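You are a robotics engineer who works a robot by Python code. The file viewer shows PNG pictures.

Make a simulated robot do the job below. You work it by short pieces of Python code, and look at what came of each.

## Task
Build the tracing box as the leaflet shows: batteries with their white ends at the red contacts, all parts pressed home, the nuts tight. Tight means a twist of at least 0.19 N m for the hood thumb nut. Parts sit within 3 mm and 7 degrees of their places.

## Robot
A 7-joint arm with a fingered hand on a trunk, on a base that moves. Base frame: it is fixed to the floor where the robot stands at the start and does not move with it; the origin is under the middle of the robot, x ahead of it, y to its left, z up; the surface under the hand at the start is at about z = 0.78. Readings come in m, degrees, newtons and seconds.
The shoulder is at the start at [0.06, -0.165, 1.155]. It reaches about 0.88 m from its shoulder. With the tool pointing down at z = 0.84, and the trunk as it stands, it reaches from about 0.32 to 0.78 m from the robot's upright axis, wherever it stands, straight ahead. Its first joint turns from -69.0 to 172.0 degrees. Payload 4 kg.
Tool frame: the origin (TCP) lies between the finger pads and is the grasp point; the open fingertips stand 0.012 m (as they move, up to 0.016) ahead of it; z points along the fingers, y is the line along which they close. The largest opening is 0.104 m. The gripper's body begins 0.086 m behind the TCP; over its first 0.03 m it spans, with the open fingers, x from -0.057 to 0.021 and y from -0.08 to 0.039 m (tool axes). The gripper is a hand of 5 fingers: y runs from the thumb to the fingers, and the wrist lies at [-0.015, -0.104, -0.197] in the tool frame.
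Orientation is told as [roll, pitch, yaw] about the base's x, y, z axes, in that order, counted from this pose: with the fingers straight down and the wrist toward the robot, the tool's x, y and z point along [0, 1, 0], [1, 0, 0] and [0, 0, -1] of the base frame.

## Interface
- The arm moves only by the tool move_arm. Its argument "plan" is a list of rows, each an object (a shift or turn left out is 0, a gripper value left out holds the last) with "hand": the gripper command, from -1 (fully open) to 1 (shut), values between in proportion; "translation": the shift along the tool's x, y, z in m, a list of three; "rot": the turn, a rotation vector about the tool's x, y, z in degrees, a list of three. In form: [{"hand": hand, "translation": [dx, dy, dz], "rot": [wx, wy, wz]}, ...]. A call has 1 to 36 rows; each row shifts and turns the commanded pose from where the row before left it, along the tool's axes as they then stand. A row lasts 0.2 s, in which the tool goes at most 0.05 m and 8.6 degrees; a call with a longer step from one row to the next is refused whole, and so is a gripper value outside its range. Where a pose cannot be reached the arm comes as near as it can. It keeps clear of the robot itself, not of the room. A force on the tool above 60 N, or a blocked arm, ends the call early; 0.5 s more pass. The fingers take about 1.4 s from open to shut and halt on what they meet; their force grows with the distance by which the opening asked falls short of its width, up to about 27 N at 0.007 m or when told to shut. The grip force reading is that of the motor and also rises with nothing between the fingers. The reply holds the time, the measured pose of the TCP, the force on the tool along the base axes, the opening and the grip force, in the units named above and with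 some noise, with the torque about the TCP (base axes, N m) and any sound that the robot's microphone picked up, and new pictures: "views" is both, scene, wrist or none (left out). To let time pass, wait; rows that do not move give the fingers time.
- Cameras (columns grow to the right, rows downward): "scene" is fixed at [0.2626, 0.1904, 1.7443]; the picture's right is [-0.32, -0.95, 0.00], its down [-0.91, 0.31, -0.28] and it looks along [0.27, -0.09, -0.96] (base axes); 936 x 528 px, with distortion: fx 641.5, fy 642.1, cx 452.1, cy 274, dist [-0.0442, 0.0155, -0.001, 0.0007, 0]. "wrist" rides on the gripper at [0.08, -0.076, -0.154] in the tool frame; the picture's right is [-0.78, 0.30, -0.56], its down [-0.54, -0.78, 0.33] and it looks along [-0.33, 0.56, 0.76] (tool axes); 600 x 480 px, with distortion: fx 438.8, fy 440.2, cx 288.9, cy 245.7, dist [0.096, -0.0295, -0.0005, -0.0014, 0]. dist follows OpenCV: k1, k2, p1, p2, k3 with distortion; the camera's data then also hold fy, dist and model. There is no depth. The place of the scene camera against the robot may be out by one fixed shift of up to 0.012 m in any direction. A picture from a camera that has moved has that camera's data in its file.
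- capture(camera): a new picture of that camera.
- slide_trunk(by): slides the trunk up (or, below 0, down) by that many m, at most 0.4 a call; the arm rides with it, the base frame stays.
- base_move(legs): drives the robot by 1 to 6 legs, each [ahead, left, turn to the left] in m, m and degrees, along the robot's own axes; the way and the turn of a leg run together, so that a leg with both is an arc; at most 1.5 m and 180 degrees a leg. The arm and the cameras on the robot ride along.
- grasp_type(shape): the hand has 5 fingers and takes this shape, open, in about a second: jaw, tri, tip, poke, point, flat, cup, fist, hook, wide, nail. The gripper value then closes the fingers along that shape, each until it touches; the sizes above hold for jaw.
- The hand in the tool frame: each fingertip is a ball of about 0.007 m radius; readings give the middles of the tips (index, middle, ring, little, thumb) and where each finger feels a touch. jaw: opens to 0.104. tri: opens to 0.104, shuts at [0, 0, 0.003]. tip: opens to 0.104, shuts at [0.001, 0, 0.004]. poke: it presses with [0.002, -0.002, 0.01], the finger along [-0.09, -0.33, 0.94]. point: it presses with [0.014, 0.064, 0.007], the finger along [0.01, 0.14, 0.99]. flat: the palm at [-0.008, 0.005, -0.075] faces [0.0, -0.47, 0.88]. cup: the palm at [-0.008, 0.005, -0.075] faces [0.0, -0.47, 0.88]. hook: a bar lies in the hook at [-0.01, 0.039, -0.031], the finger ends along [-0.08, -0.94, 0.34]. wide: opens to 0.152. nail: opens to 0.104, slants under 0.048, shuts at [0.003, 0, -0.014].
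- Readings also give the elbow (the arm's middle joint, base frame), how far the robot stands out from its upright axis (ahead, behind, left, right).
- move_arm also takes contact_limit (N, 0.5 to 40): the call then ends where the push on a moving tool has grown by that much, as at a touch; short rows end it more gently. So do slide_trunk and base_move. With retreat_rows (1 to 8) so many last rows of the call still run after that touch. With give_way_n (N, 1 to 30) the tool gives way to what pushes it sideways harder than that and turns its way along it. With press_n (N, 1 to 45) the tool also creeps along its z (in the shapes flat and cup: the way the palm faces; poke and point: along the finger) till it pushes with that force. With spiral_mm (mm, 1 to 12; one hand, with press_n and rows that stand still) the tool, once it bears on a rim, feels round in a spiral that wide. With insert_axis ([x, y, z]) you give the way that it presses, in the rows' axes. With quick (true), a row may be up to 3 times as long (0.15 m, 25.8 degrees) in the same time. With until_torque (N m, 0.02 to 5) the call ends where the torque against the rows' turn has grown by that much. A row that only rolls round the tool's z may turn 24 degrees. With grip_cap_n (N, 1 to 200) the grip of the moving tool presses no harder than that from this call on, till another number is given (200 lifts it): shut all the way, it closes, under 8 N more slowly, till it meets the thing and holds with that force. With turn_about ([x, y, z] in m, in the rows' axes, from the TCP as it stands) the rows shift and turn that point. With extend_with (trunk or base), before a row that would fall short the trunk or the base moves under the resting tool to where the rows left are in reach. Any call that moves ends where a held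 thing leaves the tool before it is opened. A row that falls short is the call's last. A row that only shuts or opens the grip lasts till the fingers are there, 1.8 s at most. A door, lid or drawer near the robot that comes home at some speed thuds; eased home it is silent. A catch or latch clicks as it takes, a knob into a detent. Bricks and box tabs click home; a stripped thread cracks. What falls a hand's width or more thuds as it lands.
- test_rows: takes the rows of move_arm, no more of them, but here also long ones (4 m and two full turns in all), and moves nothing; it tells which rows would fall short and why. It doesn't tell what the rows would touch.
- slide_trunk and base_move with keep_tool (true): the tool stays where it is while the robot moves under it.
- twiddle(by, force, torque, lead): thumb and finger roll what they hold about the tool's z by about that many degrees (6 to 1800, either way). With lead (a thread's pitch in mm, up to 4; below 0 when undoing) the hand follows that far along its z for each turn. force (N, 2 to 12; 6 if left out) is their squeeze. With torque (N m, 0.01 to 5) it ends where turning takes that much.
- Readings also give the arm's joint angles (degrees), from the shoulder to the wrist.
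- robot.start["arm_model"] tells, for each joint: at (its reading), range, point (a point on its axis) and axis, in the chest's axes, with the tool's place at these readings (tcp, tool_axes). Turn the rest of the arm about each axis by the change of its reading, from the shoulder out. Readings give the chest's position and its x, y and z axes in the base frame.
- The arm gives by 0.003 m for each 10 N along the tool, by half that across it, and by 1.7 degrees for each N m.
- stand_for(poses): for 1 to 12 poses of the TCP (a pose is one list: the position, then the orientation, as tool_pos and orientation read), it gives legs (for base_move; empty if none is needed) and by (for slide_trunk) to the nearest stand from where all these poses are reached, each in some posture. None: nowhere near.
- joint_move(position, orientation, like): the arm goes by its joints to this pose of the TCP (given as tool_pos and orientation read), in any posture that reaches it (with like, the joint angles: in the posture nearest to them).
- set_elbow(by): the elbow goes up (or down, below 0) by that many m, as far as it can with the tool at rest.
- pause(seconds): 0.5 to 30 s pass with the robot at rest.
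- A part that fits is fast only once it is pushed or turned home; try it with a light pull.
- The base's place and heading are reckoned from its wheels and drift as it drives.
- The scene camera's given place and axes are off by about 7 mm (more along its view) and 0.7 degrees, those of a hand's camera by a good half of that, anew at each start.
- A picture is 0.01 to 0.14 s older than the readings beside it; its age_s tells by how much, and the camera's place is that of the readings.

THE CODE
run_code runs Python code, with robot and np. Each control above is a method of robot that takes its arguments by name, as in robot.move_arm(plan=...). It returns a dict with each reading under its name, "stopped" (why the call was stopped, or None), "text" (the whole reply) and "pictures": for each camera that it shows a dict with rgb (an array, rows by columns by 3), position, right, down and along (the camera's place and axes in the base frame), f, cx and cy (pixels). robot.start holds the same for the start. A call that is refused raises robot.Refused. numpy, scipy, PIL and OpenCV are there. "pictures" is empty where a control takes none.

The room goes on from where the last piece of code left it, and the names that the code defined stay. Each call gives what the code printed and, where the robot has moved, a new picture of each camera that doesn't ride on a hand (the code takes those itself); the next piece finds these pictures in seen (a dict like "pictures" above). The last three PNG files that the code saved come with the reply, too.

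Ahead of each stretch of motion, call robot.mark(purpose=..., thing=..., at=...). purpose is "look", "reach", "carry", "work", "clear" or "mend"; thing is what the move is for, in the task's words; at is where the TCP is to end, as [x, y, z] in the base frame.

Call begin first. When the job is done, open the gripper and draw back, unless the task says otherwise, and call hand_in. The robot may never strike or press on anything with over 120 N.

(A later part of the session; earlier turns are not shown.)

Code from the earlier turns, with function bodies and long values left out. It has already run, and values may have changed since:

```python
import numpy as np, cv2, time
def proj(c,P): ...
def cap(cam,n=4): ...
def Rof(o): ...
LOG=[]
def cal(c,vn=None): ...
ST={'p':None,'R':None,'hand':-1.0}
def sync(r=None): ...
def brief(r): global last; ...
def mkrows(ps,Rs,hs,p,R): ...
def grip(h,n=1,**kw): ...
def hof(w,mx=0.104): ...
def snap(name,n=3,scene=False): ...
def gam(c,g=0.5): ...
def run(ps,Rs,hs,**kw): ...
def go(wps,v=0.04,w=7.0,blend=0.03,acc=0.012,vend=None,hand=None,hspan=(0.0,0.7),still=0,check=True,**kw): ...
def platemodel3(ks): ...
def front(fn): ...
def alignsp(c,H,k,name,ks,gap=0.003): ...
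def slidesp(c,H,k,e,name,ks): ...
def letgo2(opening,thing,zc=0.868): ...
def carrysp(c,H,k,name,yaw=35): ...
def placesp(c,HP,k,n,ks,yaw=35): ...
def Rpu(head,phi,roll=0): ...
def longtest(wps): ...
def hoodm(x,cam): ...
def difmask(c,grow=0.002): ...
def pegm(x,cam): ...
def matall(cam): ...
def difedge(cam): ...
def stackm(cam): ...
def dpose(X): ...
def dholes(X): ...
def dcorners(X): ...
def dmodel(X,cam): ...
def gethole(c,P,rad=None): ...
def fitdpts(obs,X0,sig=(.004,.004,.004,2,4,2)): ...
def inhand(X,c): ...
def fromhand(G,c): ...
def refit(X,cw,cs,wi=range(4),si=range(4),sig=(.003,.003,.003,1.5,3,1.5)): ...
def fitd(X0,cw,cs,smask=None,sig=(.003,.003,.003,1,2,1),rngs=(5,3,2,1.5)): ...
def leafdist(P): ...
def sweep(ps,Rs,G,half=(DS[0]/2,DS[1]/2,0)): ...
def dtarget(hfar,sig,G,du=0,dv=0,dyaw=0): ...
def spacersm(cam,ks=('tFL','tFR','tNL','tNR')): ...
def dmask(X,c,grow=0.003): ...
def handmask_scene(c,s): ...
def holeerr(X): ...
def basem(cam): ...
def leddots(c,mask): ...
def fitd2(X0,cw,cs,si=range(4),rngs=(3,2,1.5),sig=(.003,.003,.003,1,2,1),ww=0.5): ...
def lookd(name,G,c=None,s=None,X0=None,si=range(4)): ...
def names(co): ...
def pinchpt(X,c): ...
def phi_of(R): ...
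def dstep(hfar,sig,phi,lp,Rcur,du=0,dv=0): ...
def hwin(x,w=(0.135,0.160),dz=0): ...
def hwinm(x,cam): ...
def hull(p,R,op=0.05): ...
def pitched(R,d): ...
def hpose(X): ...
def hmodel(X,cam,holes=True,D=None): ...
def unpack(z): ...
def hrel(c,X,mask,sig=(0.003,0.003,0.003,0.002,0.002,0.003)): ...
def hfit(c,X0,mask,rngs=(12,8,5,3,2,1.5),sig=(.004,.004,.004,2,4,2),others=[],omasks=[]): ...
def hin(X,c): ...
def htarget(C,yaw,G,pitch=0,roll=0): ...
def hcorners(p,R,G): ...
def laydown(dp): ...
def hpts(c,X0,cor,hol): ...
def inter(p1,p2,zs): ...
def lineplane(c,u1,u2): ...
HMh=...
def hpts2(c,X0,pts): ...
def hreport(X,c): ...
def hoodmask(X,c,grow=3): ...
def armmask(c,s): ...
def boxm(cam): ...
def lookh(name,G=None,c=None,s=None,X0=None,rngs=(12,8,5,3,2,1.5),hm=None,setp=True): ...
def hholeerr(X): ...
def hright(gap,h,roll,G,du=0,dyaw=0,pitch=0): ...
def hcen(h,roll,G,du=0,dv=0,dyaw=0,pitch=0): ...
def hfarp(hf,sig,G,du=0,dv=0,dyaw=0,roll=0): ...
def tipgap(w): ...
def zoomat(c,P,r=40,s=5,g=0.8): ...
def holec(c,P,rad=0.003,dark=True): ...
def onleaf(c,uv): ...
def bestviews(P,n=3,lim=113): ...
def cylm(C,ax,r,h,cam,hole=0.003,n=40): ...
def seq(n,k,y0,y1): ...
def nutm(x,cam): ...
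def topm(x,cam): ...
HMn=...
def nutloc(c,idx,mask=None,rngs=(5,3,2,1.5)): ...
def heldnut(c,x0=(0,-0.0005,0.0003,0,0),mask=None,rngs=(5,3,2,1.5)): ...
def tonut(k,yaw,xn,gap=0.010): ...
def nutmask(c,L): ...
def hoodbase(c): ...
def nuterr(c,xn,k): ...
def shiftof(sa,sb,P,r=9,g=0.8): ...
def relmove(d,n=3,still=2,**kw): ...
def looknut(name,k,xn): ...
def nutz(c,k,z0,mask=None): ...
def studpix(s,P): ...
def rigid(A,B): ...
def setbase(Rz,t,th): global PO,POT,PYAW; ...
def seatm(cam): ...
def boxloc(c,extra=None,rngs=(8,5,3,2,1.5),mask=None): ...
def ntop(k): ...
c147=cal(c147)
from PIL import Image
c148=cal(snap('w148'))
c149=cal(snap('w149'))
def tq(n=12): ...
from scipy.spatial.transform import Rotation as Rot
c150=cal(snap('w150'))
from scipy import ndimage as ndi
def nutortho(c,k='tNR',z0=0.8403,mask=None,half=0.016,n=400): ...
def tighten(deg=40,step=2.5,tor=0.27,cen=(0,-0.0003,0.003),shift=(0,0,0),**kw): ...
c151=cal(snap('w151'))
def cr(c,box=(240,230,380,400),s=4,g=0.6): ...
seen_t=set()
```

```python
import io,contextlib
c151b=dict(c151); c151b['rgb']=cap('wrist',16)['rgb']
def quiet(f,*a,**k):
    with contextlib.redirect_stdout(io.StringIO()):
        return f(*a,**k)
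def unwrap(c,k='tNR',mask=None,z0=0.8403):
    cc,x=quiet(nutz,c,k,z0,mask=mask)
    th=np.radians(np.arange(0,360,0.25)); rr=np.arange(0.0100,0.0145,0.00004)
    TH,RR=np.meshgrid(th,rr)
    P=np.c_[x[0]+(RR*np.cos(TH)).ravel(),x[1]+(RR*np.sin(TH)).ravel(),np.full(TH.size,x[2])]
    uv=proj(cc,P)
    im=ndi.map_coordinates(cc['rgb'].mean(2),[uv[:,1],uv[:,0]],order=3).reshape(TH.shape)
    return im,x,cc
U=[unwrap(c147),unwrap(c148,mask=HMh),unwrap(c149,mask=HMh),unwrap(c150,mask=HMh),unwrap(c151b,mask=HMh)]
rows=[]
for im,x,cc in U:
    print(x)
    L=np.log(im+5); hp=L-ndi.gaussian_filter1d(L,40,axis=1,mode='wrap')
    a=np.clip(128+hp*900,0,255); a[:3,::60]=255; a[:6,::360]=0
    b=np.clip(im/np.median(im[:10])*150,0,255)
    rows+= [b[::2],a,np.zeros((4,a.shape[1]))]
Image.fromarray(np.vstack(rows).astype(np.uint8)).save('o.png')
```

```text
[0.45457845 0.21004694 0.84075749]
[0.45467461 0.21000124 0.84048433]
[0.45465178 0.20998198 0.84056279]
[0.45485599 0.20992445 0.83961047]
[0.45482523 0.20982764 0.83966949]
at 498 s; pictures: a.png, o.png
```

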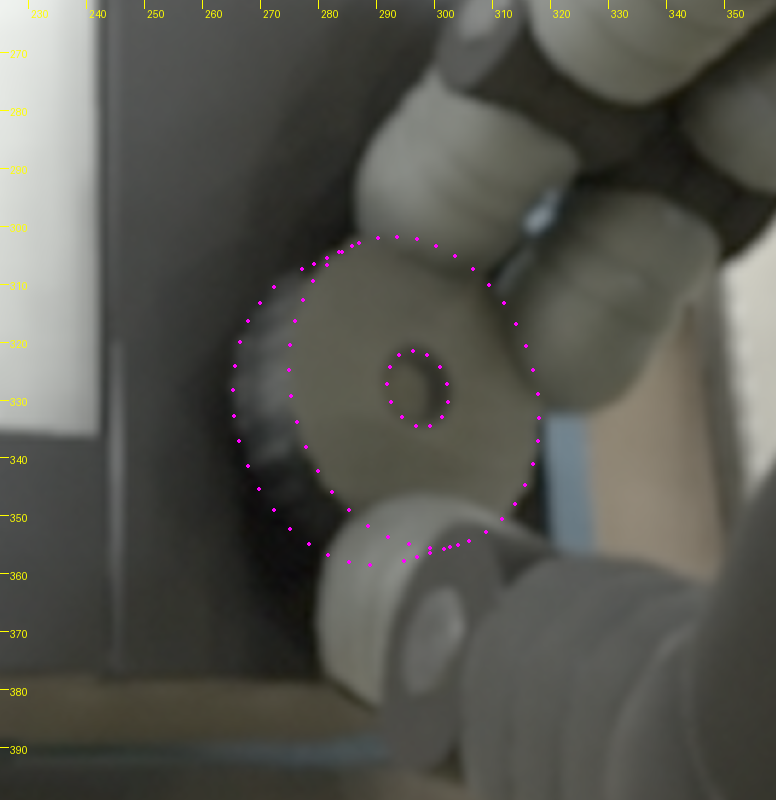

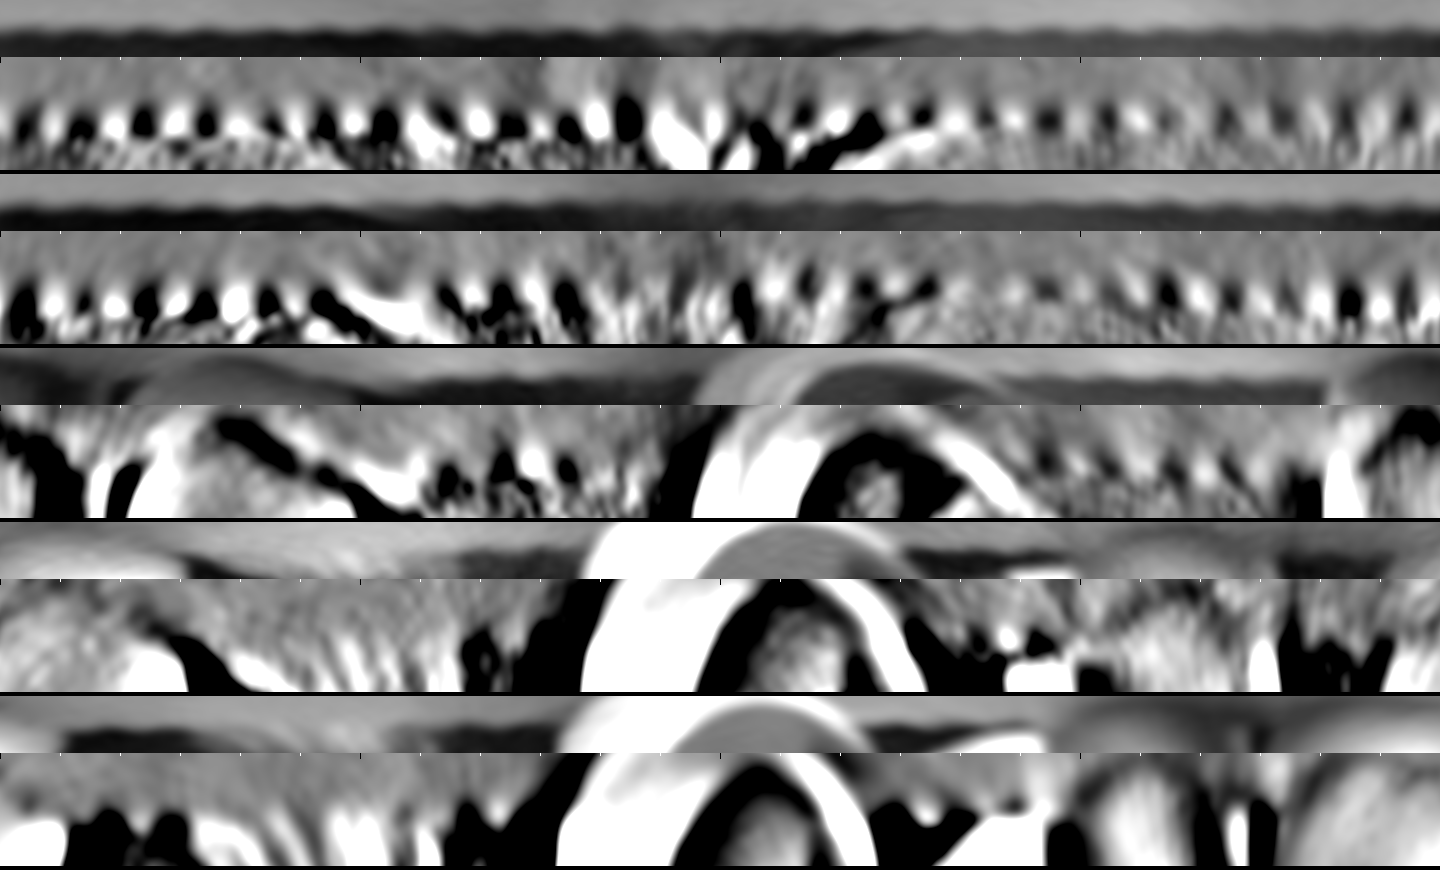

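```python
robot.mark(purpose='mend',thing='thumb nut',at=[float(v) for v in ntop('tNR')])
sync()
r=grip(hof(0.036),1)
c152=cal(snap('w152',n=8))
cc,xz=nutz(c152,'tNR',0.8405,mask=HMh)
U2=[U[1],unwrap(c152,mask=HMh)]
def showU(U):
    rows=[]
    for im,x,cc in U:
        L=np.log(im+5); hp=L-ndi.gaussian_filter1d(L,40,axis=1,mode='wrap')
        a=np.clip(128+hp*900,0,255); a[:3,::60]=255; a[:6,::360]=0
        b=np.clip(im/np.median(im[:10])*150,0,255)
        rows+= [b[::2],a,np.zeros((4,a.shape[1]))]
        s=hp[45:70].mean(0); s=np.clip(s,-0.05,0.05)
        z=(s*np.exp(1j*24*np.radians(np.arange(0,360,0.25)))).mean()
        print('phase',(np.degrees(np.angle(z))/24)%15,'amp',abs(z), x)
    Image.fromarray(np.vstack(rows).astype(np.uint8)).save('o.png')
showU(U2)
```

```text
time_s: 500.6 | tool_pos: [0.4514, 0.207, 0.8427] | orientation: [-1.0, -2.0, -28.7] | wrist_force: [0.0, 0.6, -0.1] | mean force: [-1.36, -1.76, 0.52] | torque: [-0.03, -0.01, -0.01] | opening: 0.036 | gripper_force: 0.1 | fingertips: [[0.0088, 0.0249, 0.0041], [-0.0092, 0.0242, 0.0045], [-0.0249, -0.0062, -0.0574], [-0.0358, -0.008, -0.0633], [0.0001, -0.026, 0.0031]] | joint angles: [92.7, 7.2, -113.9, 119.9, -122.0, 100.9, -35.2] | elbow: [0.4495, -0.0272, 1.157] | joints allow a turn about the tool's z of: [240.0, -110.0]
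   err mm [-1.6 -1.  -0.7] deg [-0.35  0.19  0.29]
mount [ 0.0808 -0.0747 -0.1538] [-0.1  -0.02  0.19]
epnp n 171 med 0.27 mm [ 0.6 -0.9 -0.9] deg [-0.46  0.08  0.06] {}
tool [0.4529 0.2062 0.8413] [0.4514, 0.207, 0.8427]
nut top over hood mm 11.40 xy [0.3 0.1] in tool [ 4.2 -0.1  1.5]
phase 13.898317402742725 amp 0.02688896330695232 [0.45467461 0.21000124 0.84048433]
phase 6.947868874443006 amp 0.020182401862881574 [0.4549016  0.20987525 0.83970261]
at 501 s; pictures: scene, a.png, o.png
```

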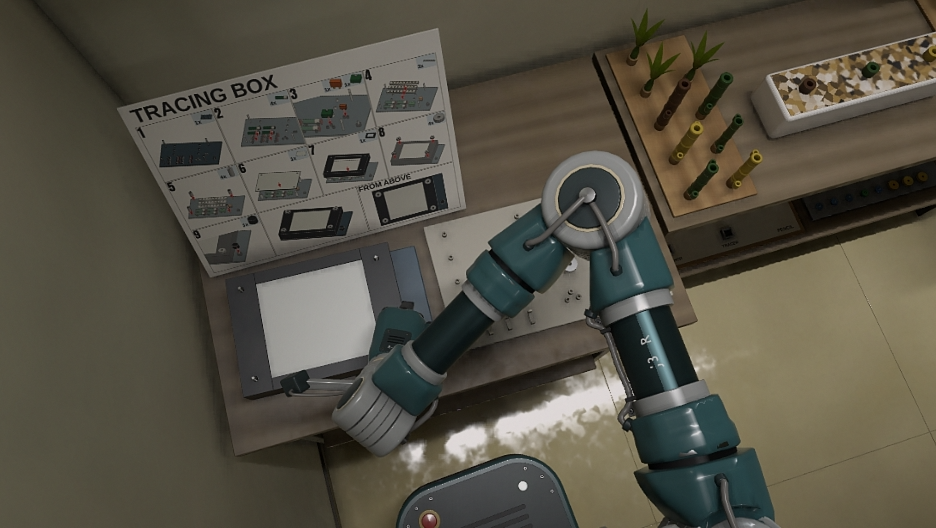

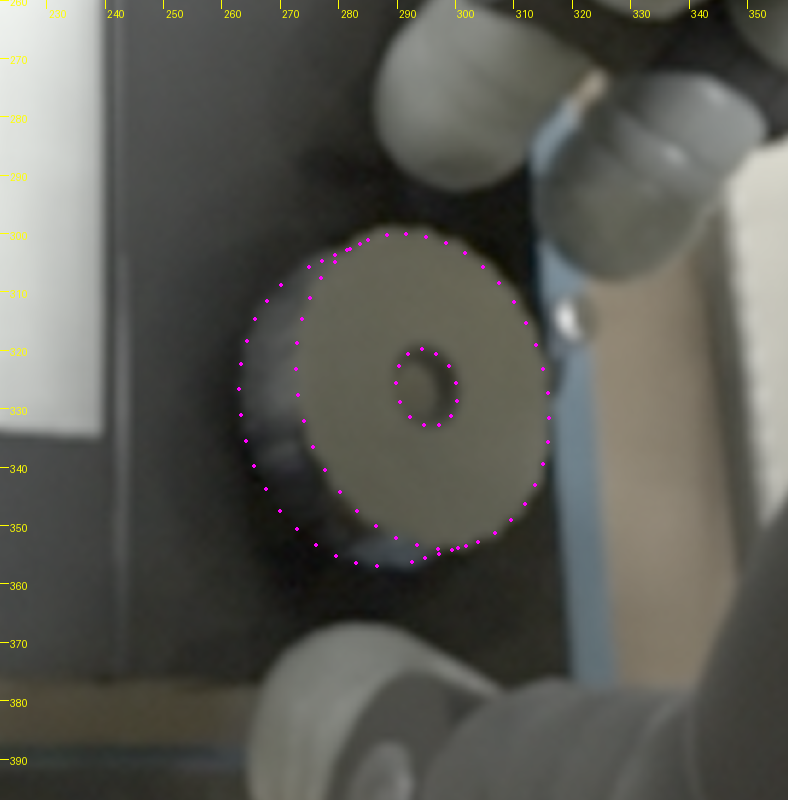

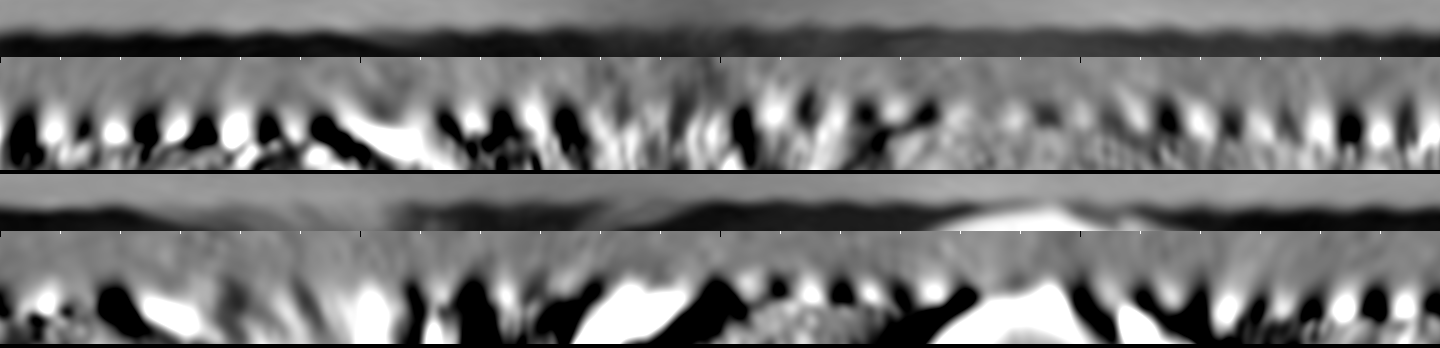

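```python
sync()
d=ST['R']@np.array([0.0043,-0.0004,0.0008])
r=relmove(d,n=2,still=1)
c153=cal(snap('w153',n=4))
cc,xz=nutz(c153,'tNR',0.8405,mask=HMh)
```

```text
time_s: 501.3 | tool_pos: [0.4536, 0.2161, 0.8411] | orientation: [-0.2, -1.7, -28.9] | wrist_force: [0.1, 0.2, 0.2] | torque: [0.01, -0.01, -0.01] | opening: 0.0362 | gripper_force: 0.0 | fingertips: [[0.0088, 0.0249, 0.0041], [-0.0092, 0.0242, 0.0045], [-0.0255, -0.0072, -0.0549], [-0.0368, -0.0079, -0.0611], [0.0001, -0.026, 0.0031]] | joint angles: [92.4, 6.4, -113.4, 118.7, -122.2, 100.5, -35.2] | elbow: [0.4515, -0.0215, 1.1562] | joints allow a turn about the tool's z of: [240.0, -110.0]
   err mm [ 0.5  5.2 -0.7] deg [ 0.85 -0.12 -0.17]
mount [ 0.0789 -0.0753 -0.1551] [0.03 0.03 0.01]
epnp n 175 med 0.32 mm [ 2.7  0.4 -1.2] deg [-0.44  0.02  0.02] {}
tool [0.4562 0.2151 0.8408] [0.4536, 0.2161, 0.8411]
nut top over hood mm 11.29 xy [0.2 0. ] in tool [-5.3  1.3  1.3]
at 501 s; pictures: scene, a.png
```

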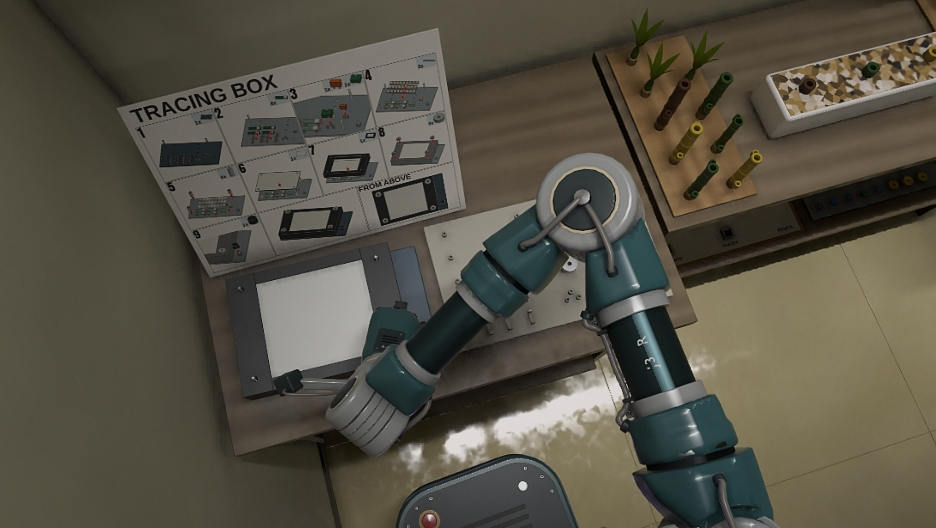

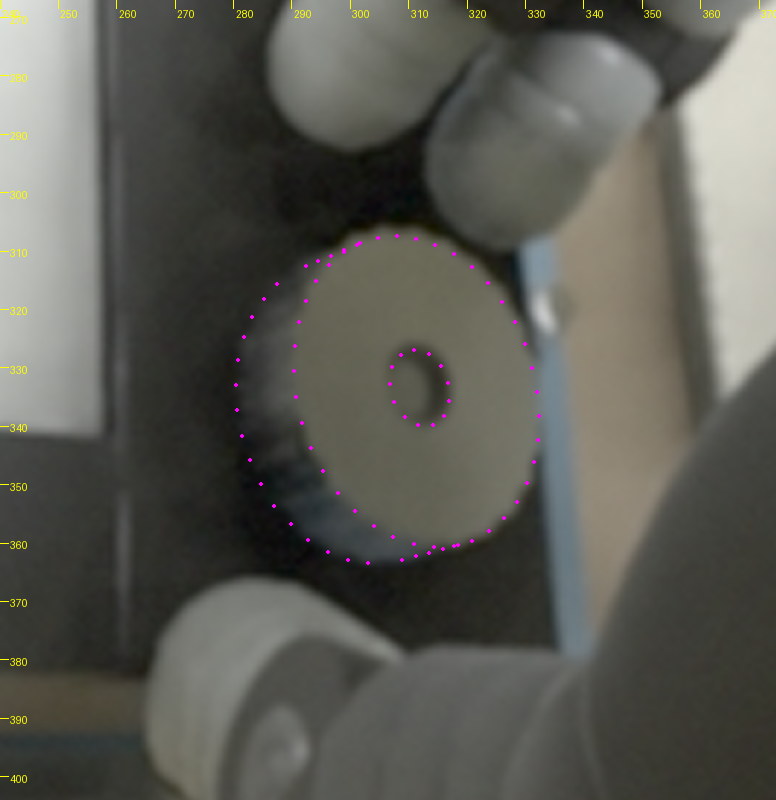

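```python
sync()
d=ST['R']@np.array([-0.0045,0.0009,0.0005])
r=relmove(d,n=2,still=1)
c154=cal(snap('w154',n=4))
cc,xz=nutz(c154,'tNR',0.8405,mask=HMh)
```

```text
time_s: 502.0 | tool_pos: [0.453, 0.2092, 0.8401] | orientation: [-0.2, -1.7, -28.9] | wrist_force: [-0.3, 0.1, -0.9] | torque: [0.01, -0.02, 0.0] | opening: 0.0362 | gripper_force: 0.1 | fingertips: [[0.0088, 0.0249, 0.0041], [-0.0092, 0.0242, 0.0045], [-0.0255, -0.0072, -0.0549], [-0.0368, -0.0079, -0.0611], [0.0001, -0.026, 0.0031]] | joint angles: [92.4, 7.0, -113.9, 119.4, -122.6, 100.4, -34.9] | elbow: [0.4486, -0.0285, 1.1577] | joints allow a turn about the tool's z of: [240.0, -110.0]
   err mm [ 0.8 -2.5 -0.5] deg [0. 0. 0.]
mount [ 0.081  -0.0764 -0.1544] [0.11 0.05 0.04]
epnp n 172 med 0.25 mm [ 1.4  0.5 -1.2] deg [-0.37  0.08  0.01] {}
tool [0.4545 0.2106 0.8392] [0.453, 0.2092, 0.8401]
nut top over hood mm 11.30 xy [0.2 0.1] in tool [-0.6  0.7 -0.3]
at 502 s; pictures: scene, a.png
```

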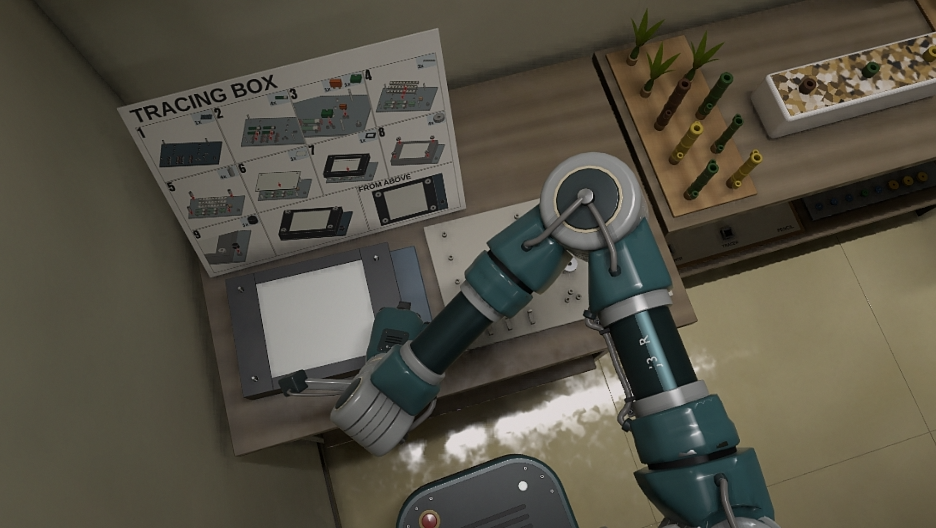

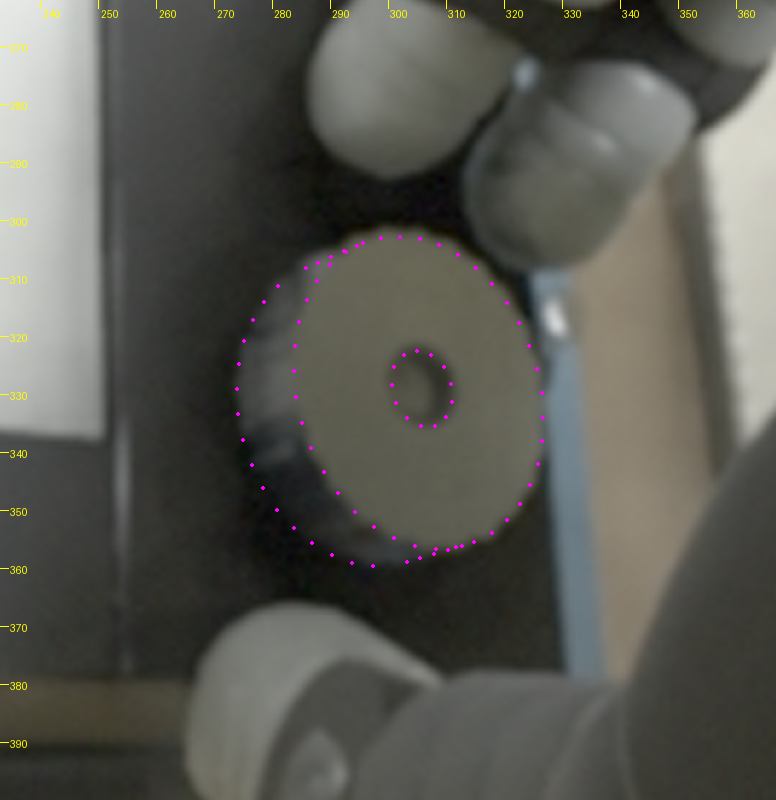

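```python
robot.mark(purpose='work',thing='thumb nut',at=[float(v) for v in ntop('tNR')])
sync()
r=grip(1,4,grip_cap_n=200)
c155=cal(snap('w155',n=4))
cc,xz=nutz(c155,'tNR',0.8405,mask=HMh)
```

```text
time_s: 503.9 | tool_pos: [0.4542, 0.2113, 0.8394] | orientation: [-0.1, -1.7, -28.8] | wrist_force: [1.6, 1.5, 0.3] | mean force: [1.26, 0.07, 0.04] | torque: [0.04, -0.03, 0.0] | opening: 0.0166 | gripper_force: 27.2 | fingertips: [[0.0079, 0.0159, 0.0045], [-0.0116, 0.0143, 0.0032], [-0.0249, -0.007, -0.0637], [-0.0362, -0.0073, -0.0676], [-0.0001, -0.0161, 0.002]] | touch: [[0.0059, 0.0117, 0.0042], [-0.0083, 0.0111, 0.0027], -, -, [-0.0005, -0.0107, 0.0017]] | joint angles: [92.4, 7.0, -113.9, 119.4, -122.7, 100.3, -34.9] | elbow: [0.4497, -0.0265, 1.1548] | joints allow a turn about the tool's z of: [240.0, -110.0]
   err mm [ 1.2  2.1 -0.7] deg [ 0.09 -0.05  0.1 ]
mount [ 0.0794 -0.0761 -0.1546] [0.09 0.15 0.03]
epnp n 175 med 0.33 mm [ 1.3  0.3 -1.1] deg [-0.37  0.06  0.02] {}
tool [0.4551 0.2107 0.839 ] [0.4542, 0.2113, 0.8394]
nut top over hood mm 11.40 xy [0.2 0.1] in tool [-0.9  0.2 -0.7]
at 504 s; pictures: scene, a.png
```

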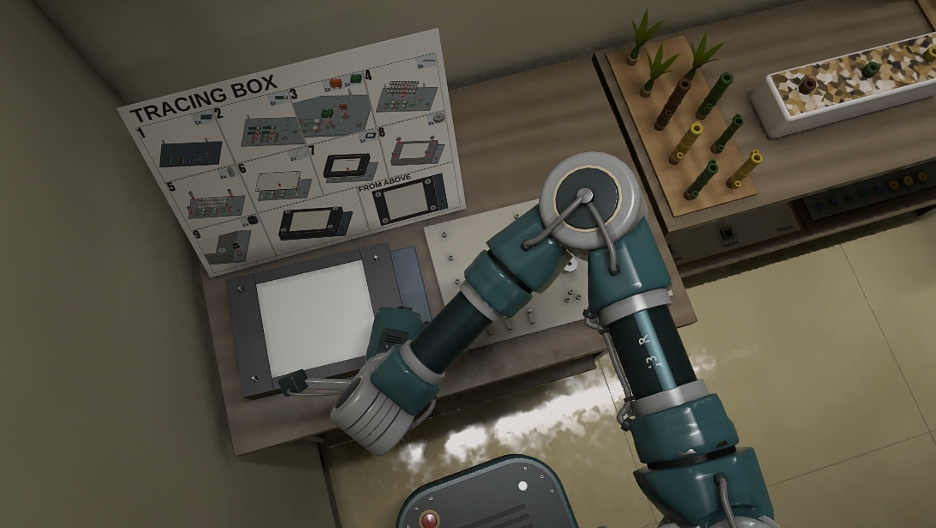

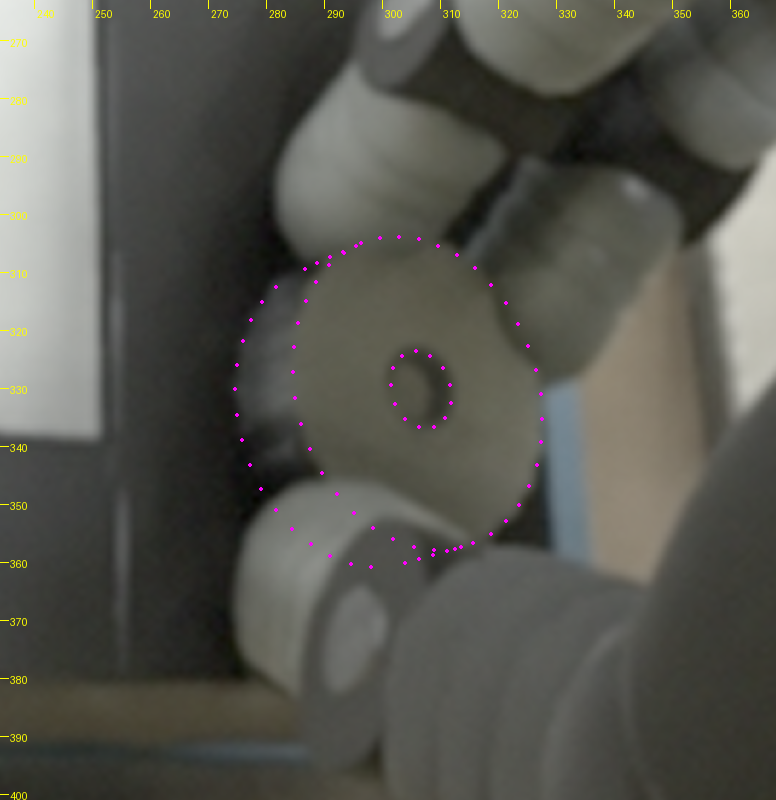

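```python
r=tighten(10,2,0.22,cen=(-0.0007,0.0003,0.003))
print(last['stopped'])
c156=cal(snap('w156',n=10))
cc,xz=nutz(c156,'tNR',0.8405,mask=HMh)
showU([unwrap(c154,mask=HMh),unwrap(c155,mask=HMh),unwrap(c156,mask=HMh)])
```

```text
time_s: 505.2 | tool_pos: [0.4543, 0.2117, 0.8392] | orientation: [0.0, -1.6, -38.8] | wrist_force: [1.8, 0.7, 0.8] | torque: [-0.04, 0.0, 0.1] | opening: 0.0154 | gripper_force: 26.9 | fingertips: [[0.0111, 0.0119, 0.0038], [-0.0096, 0.0145, 0.0029], [-0.0263, -0.0044, -0.0656], [-0.0368, -0.0063, -0.071], [-0.003, -0.0159, 0.0012]] | touch: [[0.0077, 0.0101, 0.0026], [-0.0069, 0.0117, 0.0025], -, -, [-0.0018, -0.011, 0.0022]] | joint angles: [90.5, 5.4, -111.8, 115.6, -117.8, 104.7, -28.4] | elbow: [0.4494, -0.0203, 1.1439] | joints allow a turn about the tool's z of: [230.0, -120.0]
   err mm [-0.   0.4 -0.2] deg [0.14 0.02 0.  ]
None
mount [ 0.0799 -0.0756 -0.1537] [0.02 0.09 0.11]
epnp n 166 med 0.35 mm [0.1 0.2 0.6] deg [-0.39  0.17  0.81] {}
tool [0.4544 0.2114 0.8394] [0.4543, 0.2117, 0.8392]
nut top over hood mm 11.27 xy [-0.1  0. ] in tool [-1.2  1.1 -0.1]
phase 6.706470266139196 amp 0.02002777105170188 [0.45482483 0.20981996 0.8395832 ]
phase 7.618802520486188 amp 0.006551262816782781 [0.45486609 0.20983291 0.83968545]
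phase 6.77360433679688 amp 0.010155025695934556 [0.45456027 0.20976069 0.83953677]
at 505 s; pictures: scene, a.png, o.png
```

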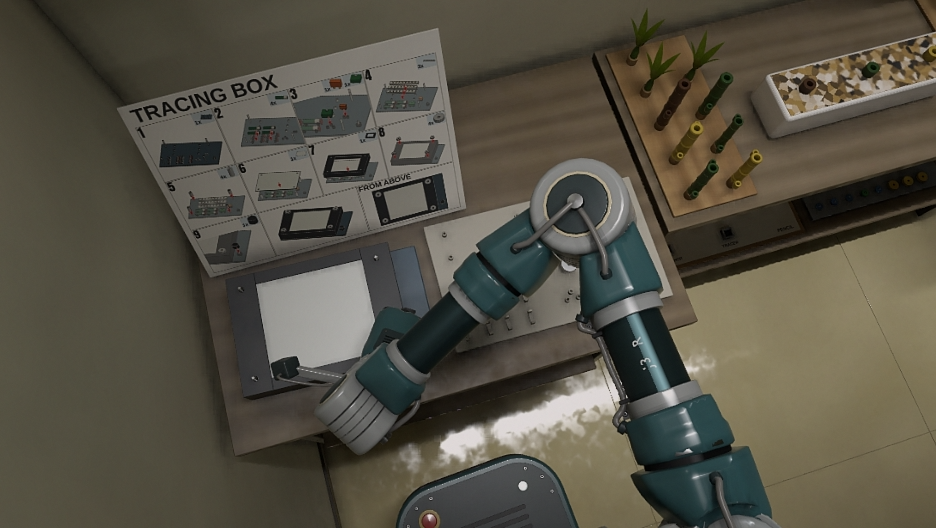

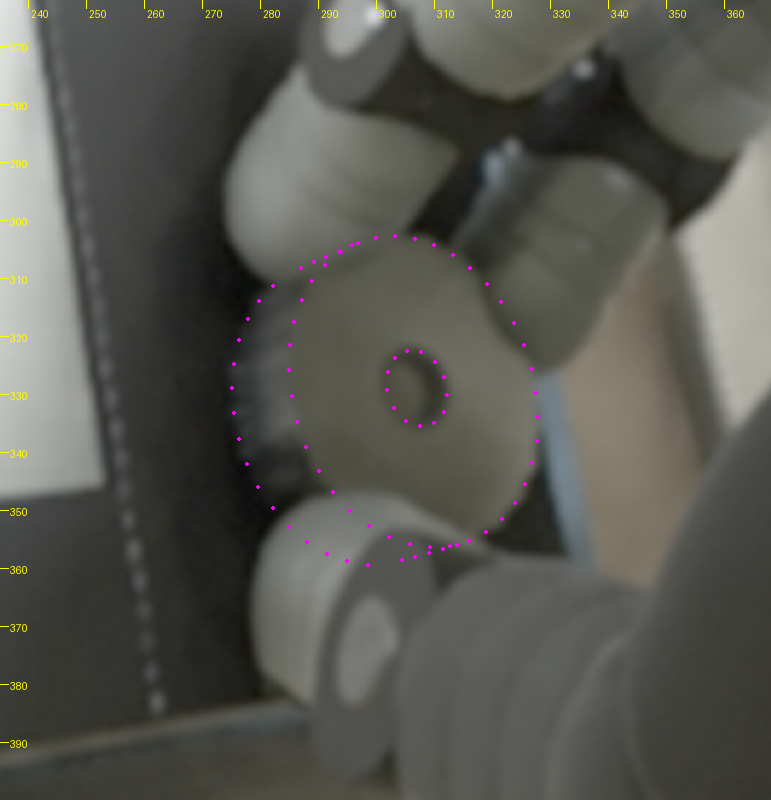

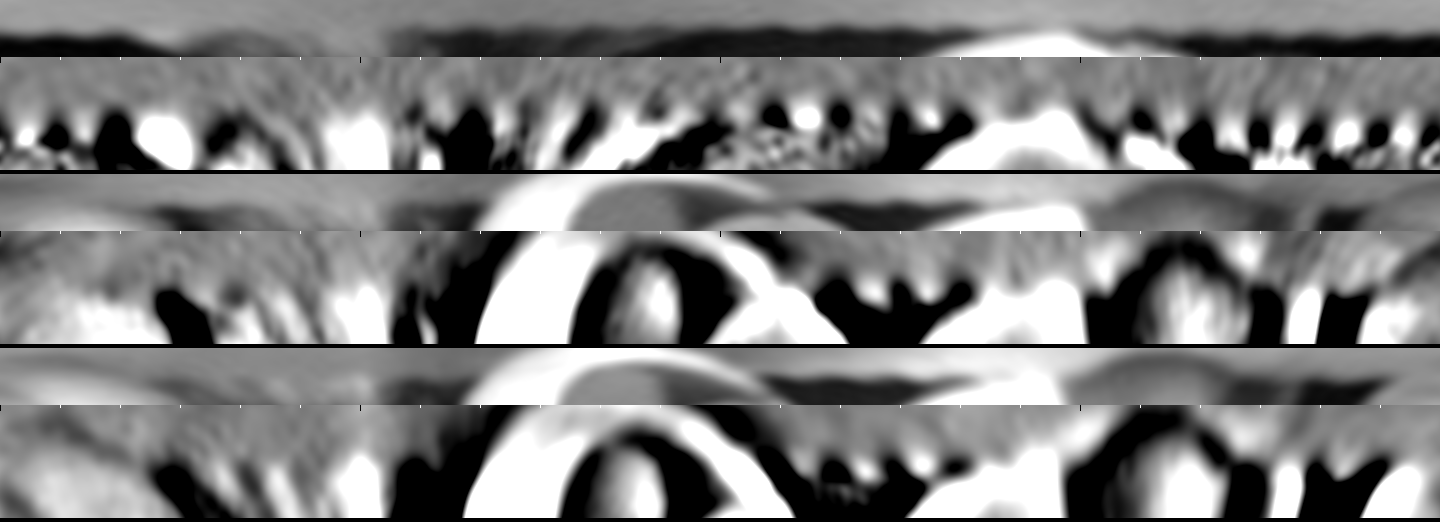

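```python
r=tighten(14,2,0.14,cen=(-0.0009,0.0006,0.003))
print(last['stopped'])
c157=cal(snap('w157',n=10))
cc,xz=nutz(c157,'tNR',0.8405,mask=HMh)
showU([unwrap(c154,mask=HMh),unwrap(c156,mask=HMh),unwrap(c157,mask=HMh)])
```

```text
time_s: 507.4 | tool_pos: [0.4538, 0.2115, 0.8396] | orientation: [0.0, -1.5, -52.9] | wrist_force: [1.2, 0.0, -1.2] | torque: [-0.05, 0.07, 0.07] | opening: 0.0141 | gripper_force: 27.0 | fingertips: [[0.0145, 0.0069, 0.0026], [-0.0067, 0.0159, 0.004], [-0.0263, -0.0044, -0.0656], [-0.0368, -0.0063, -0.071], [0.0018, -0.0155, 0.0019]] | touch: [[0.0108, 0.0056, 0.0018], [-0.0064, 0.0131, 0.0028], -, -, [0.0015, -0.0109, 0.0022]] | joint angles: [89.3, 1.4, -114.6, 108.3, -110.5, 104.0, -17.2] | elbow: [0.4486, 0.0053, 1.1634] | joints allow a turn about the tool's z of: [220.0, -130.0]
   err mm [-0.8 -0.2  0.4] deg [ 0.08  0.06 -0.1 ]
None
mount [ 0.0804 -0.0756 -0.1549] [0.09 0.12 0.01]
epnp n 166 med 0.27 mm [ 0.  -0.4 -1.6] deg [-0.34  0.    0.15] {}
tool [0.4542 0.2107 0.839 ] [0.4538, 0.2115, 0.8396]
nut top over hood mm 11.23 xy [-0.1  0. ] in tool [-0.3  0.9 -0.5]
phase 6.7064729603066695 amp 0.020027755339572444 [0.45482483 0.20981996 0.83958319]
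phase 6.764565314615074 amp 0.010143923854474622 [0.45455919 0.20976147 0.83954555]
phase 2.9363361818653755 amp 0.005997017852801821 [0.45457137 0.20979808 0.83949175]
at 507 s; pictures: scene, a.png, o.png
```

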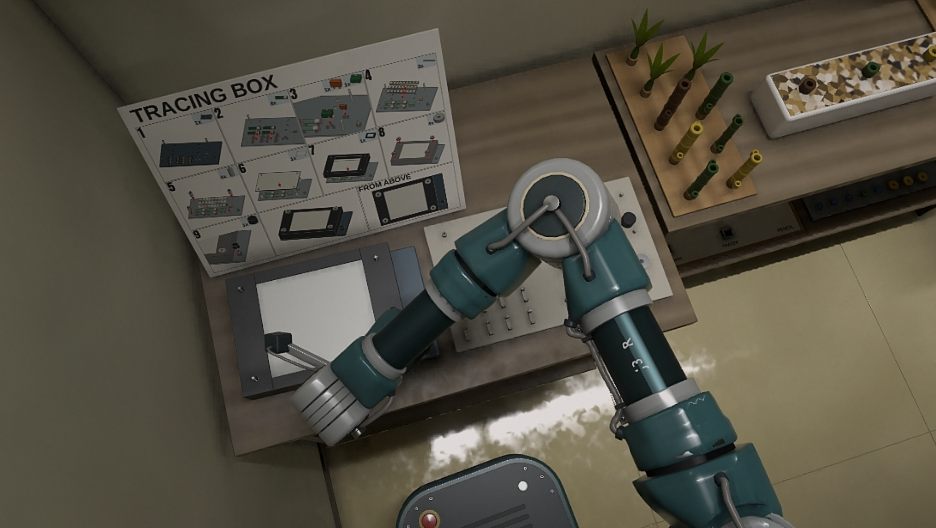

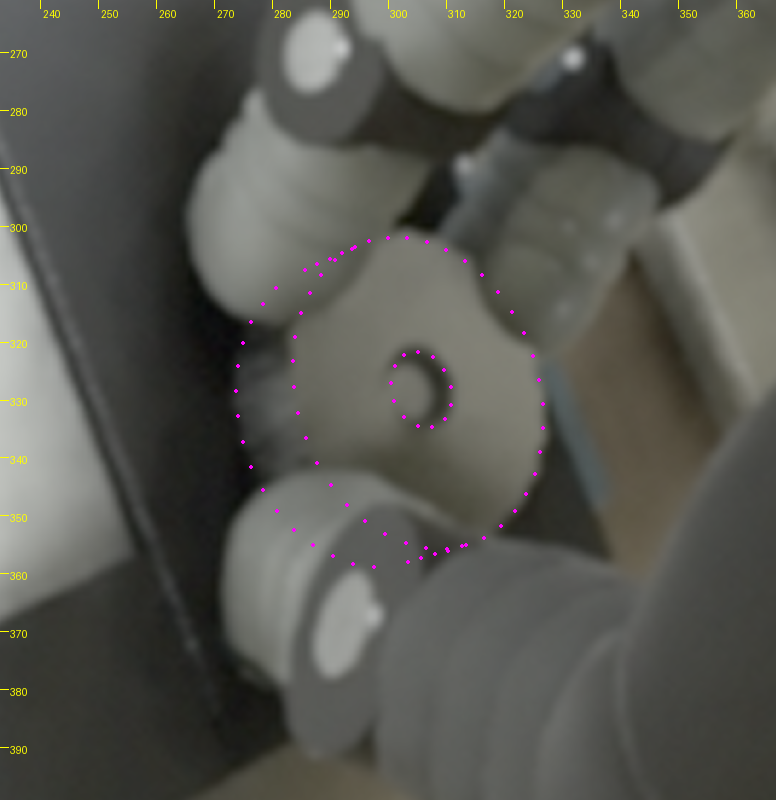

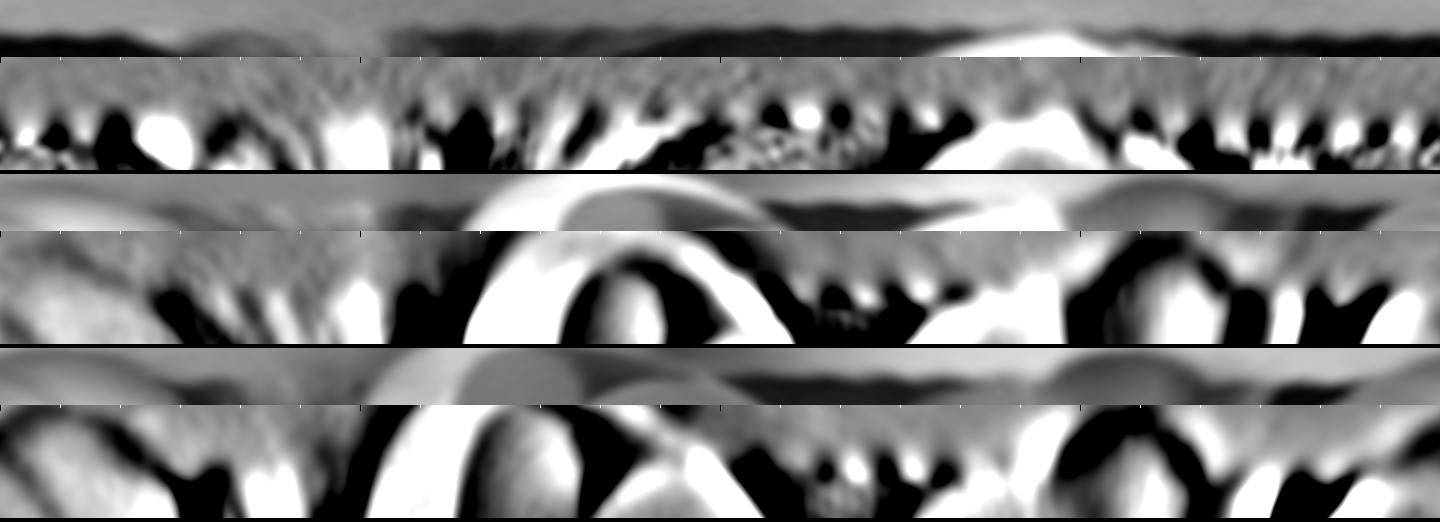

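```python
robot.mark(purpose='mend',thing='thumb nut',at=[float(v) for v in ntop('tNR')+[0,0,0.012]])
sync()
r=grip(hof(0.040),1)
sync()
pa=ST['p'].copy()
tgt=pa+[0,0,0.012]
r=go([(pa+[0,0,0.010],Rof([0,-1.5,-40])),(tgt,Rof([0,-1.5,12]))],v=0.02,w=7,blend=0.004)
r=robot.grasp_type(shape='tip'); brief(r); sync(r); ST['hand']=-1
c158=cal(snap('w158',n=8))
cc,xz=nutz(c158,'tNR',0.8402,mask=HMn)
showU([unwrap(c154,mask=HMh),unwrap(c158,mask=HMn)])
```

```text
time_s: 509.1 | tool_pos: [0.4538, 0.2115, 0.8407] | orientation: [0.1, -1.6, -53.0] | wrist_force: [-0.2, 0.0, -1.3] | mean force: [0.68, 0.14, -0.21] | torque: [0.01, 0.04, -0.02] | opening: 0.0402 | gripper_force: 0.1 | fingertips: [[0.0093, 0.0267, 0.0042], [-0.0085, 0.0285, 0.0042], [-0.0248, -0.0071, -0.0563], [-0.0366, -0.0075, -0.0622], [0.0007, -0.0285, 0.0027]] | joint angles: [89.3, 1.5, -114.5, 108.3, -110.5, 104.0, -17.1] | elbow: [0.4493, 0.0083, 1.166] | joints allow a turn about the tool's z of: [220.0, -130.0]
   err mm [0.  0.  1.1] deg [-0.02 -0.14 -0.1 ]
time_s: 511.5 | tool_pos: [0.4536, 0.2099, 0.8524] | orientation: [-0.3, -1.2, 12.0] | wrist_force: [0.0, -0.3, -0.3] | torque: [0.03, -0.03, -0.02] | opening: 0.0402 | gripper_force: 0.0 | fingertips: [[0.0093, 0.0267, 0.0042], [-0.0085, 0.0285, 0.0042], [-0.0246, -0.0073, -0.0561], [-0.0369, -0.0074, -0.0625], [0.0007, -0.0285, 0.0027]] | joint angles: [96.0, 17.5, -123.3, 127.9, -144.8, 74.7, -64.4] | elbow: [0.4378, -0.0875, 1.2066] | joints allow a turn about the tool's z of: [290.0, -70.0]
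   err mm [-0.2 -1.6 -0.3] deg [-0.36  0.23 -0.01]
time_s: 512.4 | tool_pos: [0.4535, 0.2102, 0.8525] | orientation: [-0.2, -1.2, 11.9] | wrist_force: [-0.1, 0.3, 0.3] | torque: [-0.01, -0.03, 0.0] | opening: 0.0965 | gripper_force: 0.1 | fingertips: [[0.002, 0.0564, 0.0033], [-0.0103, -0.0036, -0.0435], [-0.0246, -0.0073, -0.0561], [-0.0369, -0.0074, -0.0625], [-0.0009, -0.0592, 0.0026]] | joint angles: [96.0, 17.6, -123.2, 127.9, -144.9, 74.8, -64.2] | elbow: [0.4378, -0.0875, 1.2066]
mount [ 0.0815 -0.0761 -0.1544] [-0.08 -0.02 -0.01]
epnp n 194 med 0.21 mm [ 1.8 -0.3 -0.6] deg [-0.08  0.23  0.13] {}
tool [0.4545 0.211  0.852 ] [0.4535, 0.2102, 0.8525]
nut top over hood mm 12.37 xy [0.1 0.4] in tool [-0.8 -0.1 11.3]
phase 6.7064709008681795 amp 0.02002775850922172 [0.45482483 0.20981996 0.8395832 ]
phase 2.8559396061194455 amp 0.02504567106850072 [0.45477031 0.21018797 0.84064867]
at 514 s; pictures: scene, a.png, o.png
```

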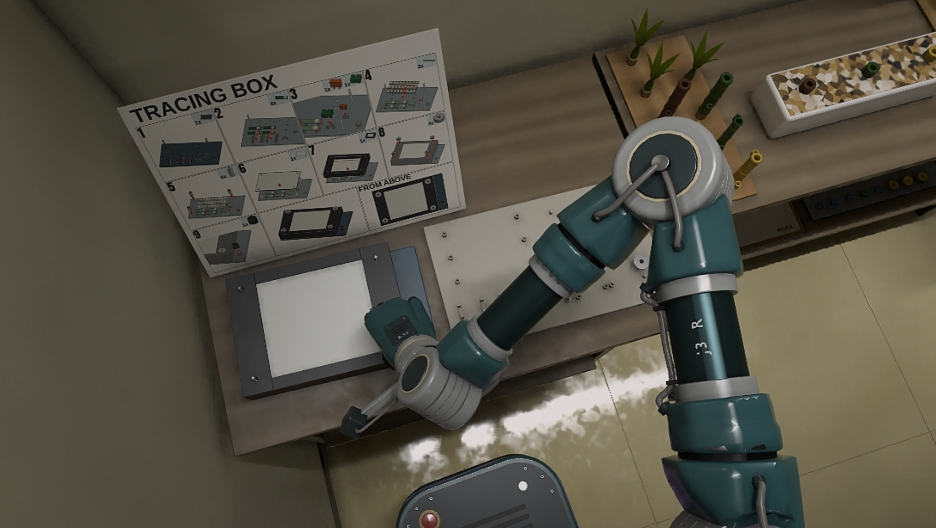

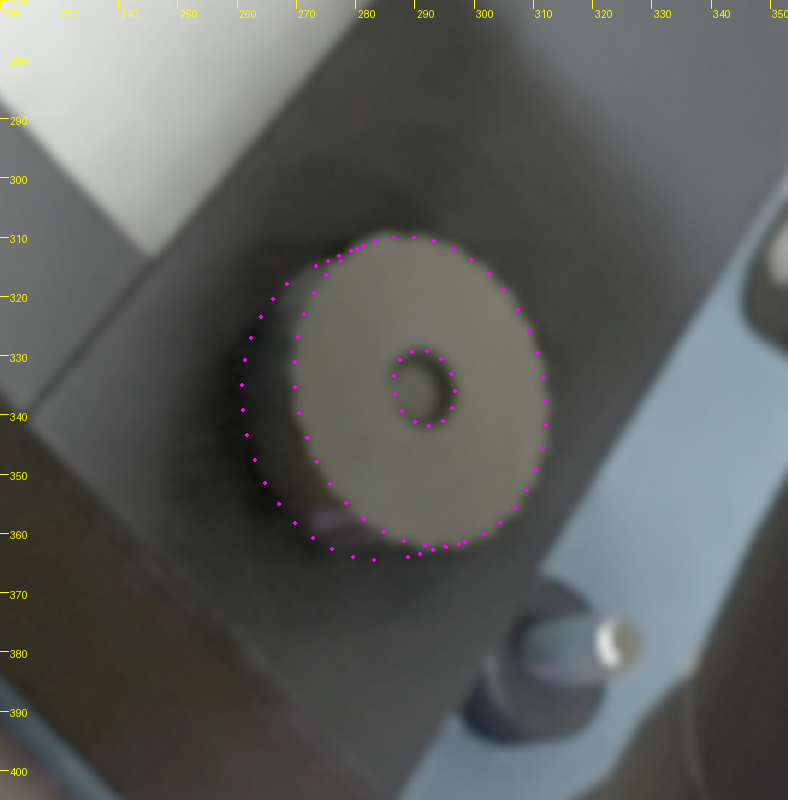

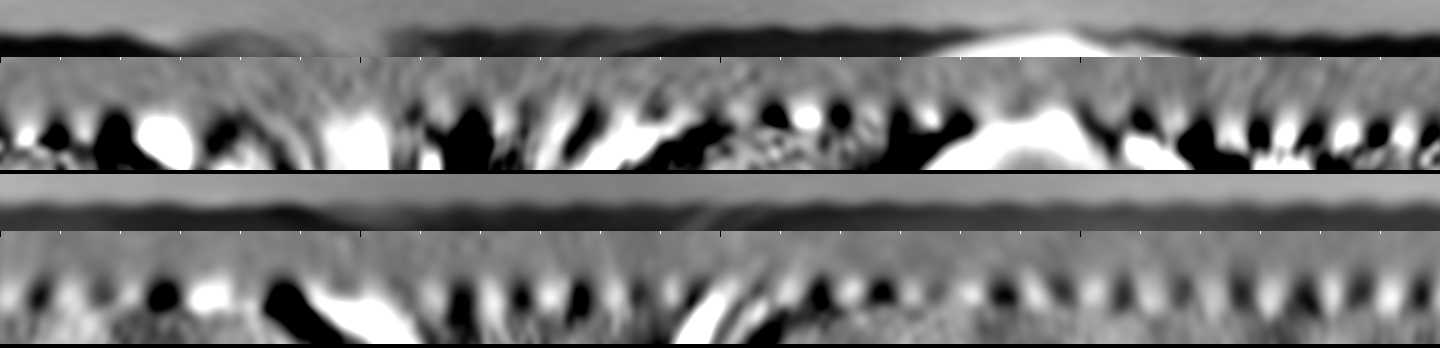

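```python
def downto(x,dz,dxy=(0,0),dyaw=-6,op=0.036,n=8):
    sync()
    pa,Ra=ST['p'].copy(),ST['R'].copy()
    d=Ra@np.array([dxy[0],dxy[1],dz])
    fr=np.array([0.08,0.18,0.3,0.45,0.6,0.8,0.95,1,1])
    ps=[pa+d*f for f in fr]; Rs=[Rot.from_euler('z',dyaw*f,degrees=True).as_matrix()@Ra for f in fr]
    return run(ps,Rs,[hof(op)]*len(fr),contact_limit=5)
robot.mark(purpose='reach',thing='thumb nut',at=[float(v) for v in ntop('tNR')])
r=downto(xz,0.0108,(-0.001,0.0))
c159=cal(snap('w159',n=4))
cc,xz=nutz(c159,'tNR',0.8402,mask=HMn)
```

```text
time_s: 516.5 | tool_pos: [0.4539, 0.2101, 0.8415] | orientation: [0.1, -1.2, 5.7] | wrist_force: [0.4, 0.4, 0.2] | torque: [-0.02, 0.0, -0.02] | opening: 0.0332 | gripper_force: 0.0 | fingertips: [[0.0009, 0.0247, 0.0043], [-0.0092, -0.0035, -0.0467], [-0.0246, -0.0073, -0.0561], [-0.0369, -0.0074, -0.0625], [0.0, -0.0258, 0.0029]] | joint angles: [93.3, 15.9, -122.8, 126.3, -144.4, 79.1, -59.5] | elbow: [0.4401, -0.0823, 1.1903] | joints allow a turn about the tool's z of: [280.0, -80.0]
   err mm [-0.   0.9 -0.2] deg [ 0.3   0.03 -0.19]
mount [ 0.0793 -0.0766 -0.1537] [-0.03 -0.02 -0.14]
epnp n 177 med 0.24 mm [2.3 1.1 0.2] deg [-0.08  0.18  0.12] {}
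tool [0.4554 0.2102 0.8412] [0.4539, 0.2101, 0.8415]
nut top over hood mm 12.37 xy [0.1 0.4] in tool [-0.  -0.7  0.5]
at 517 s; pictures: scene, a.png
```

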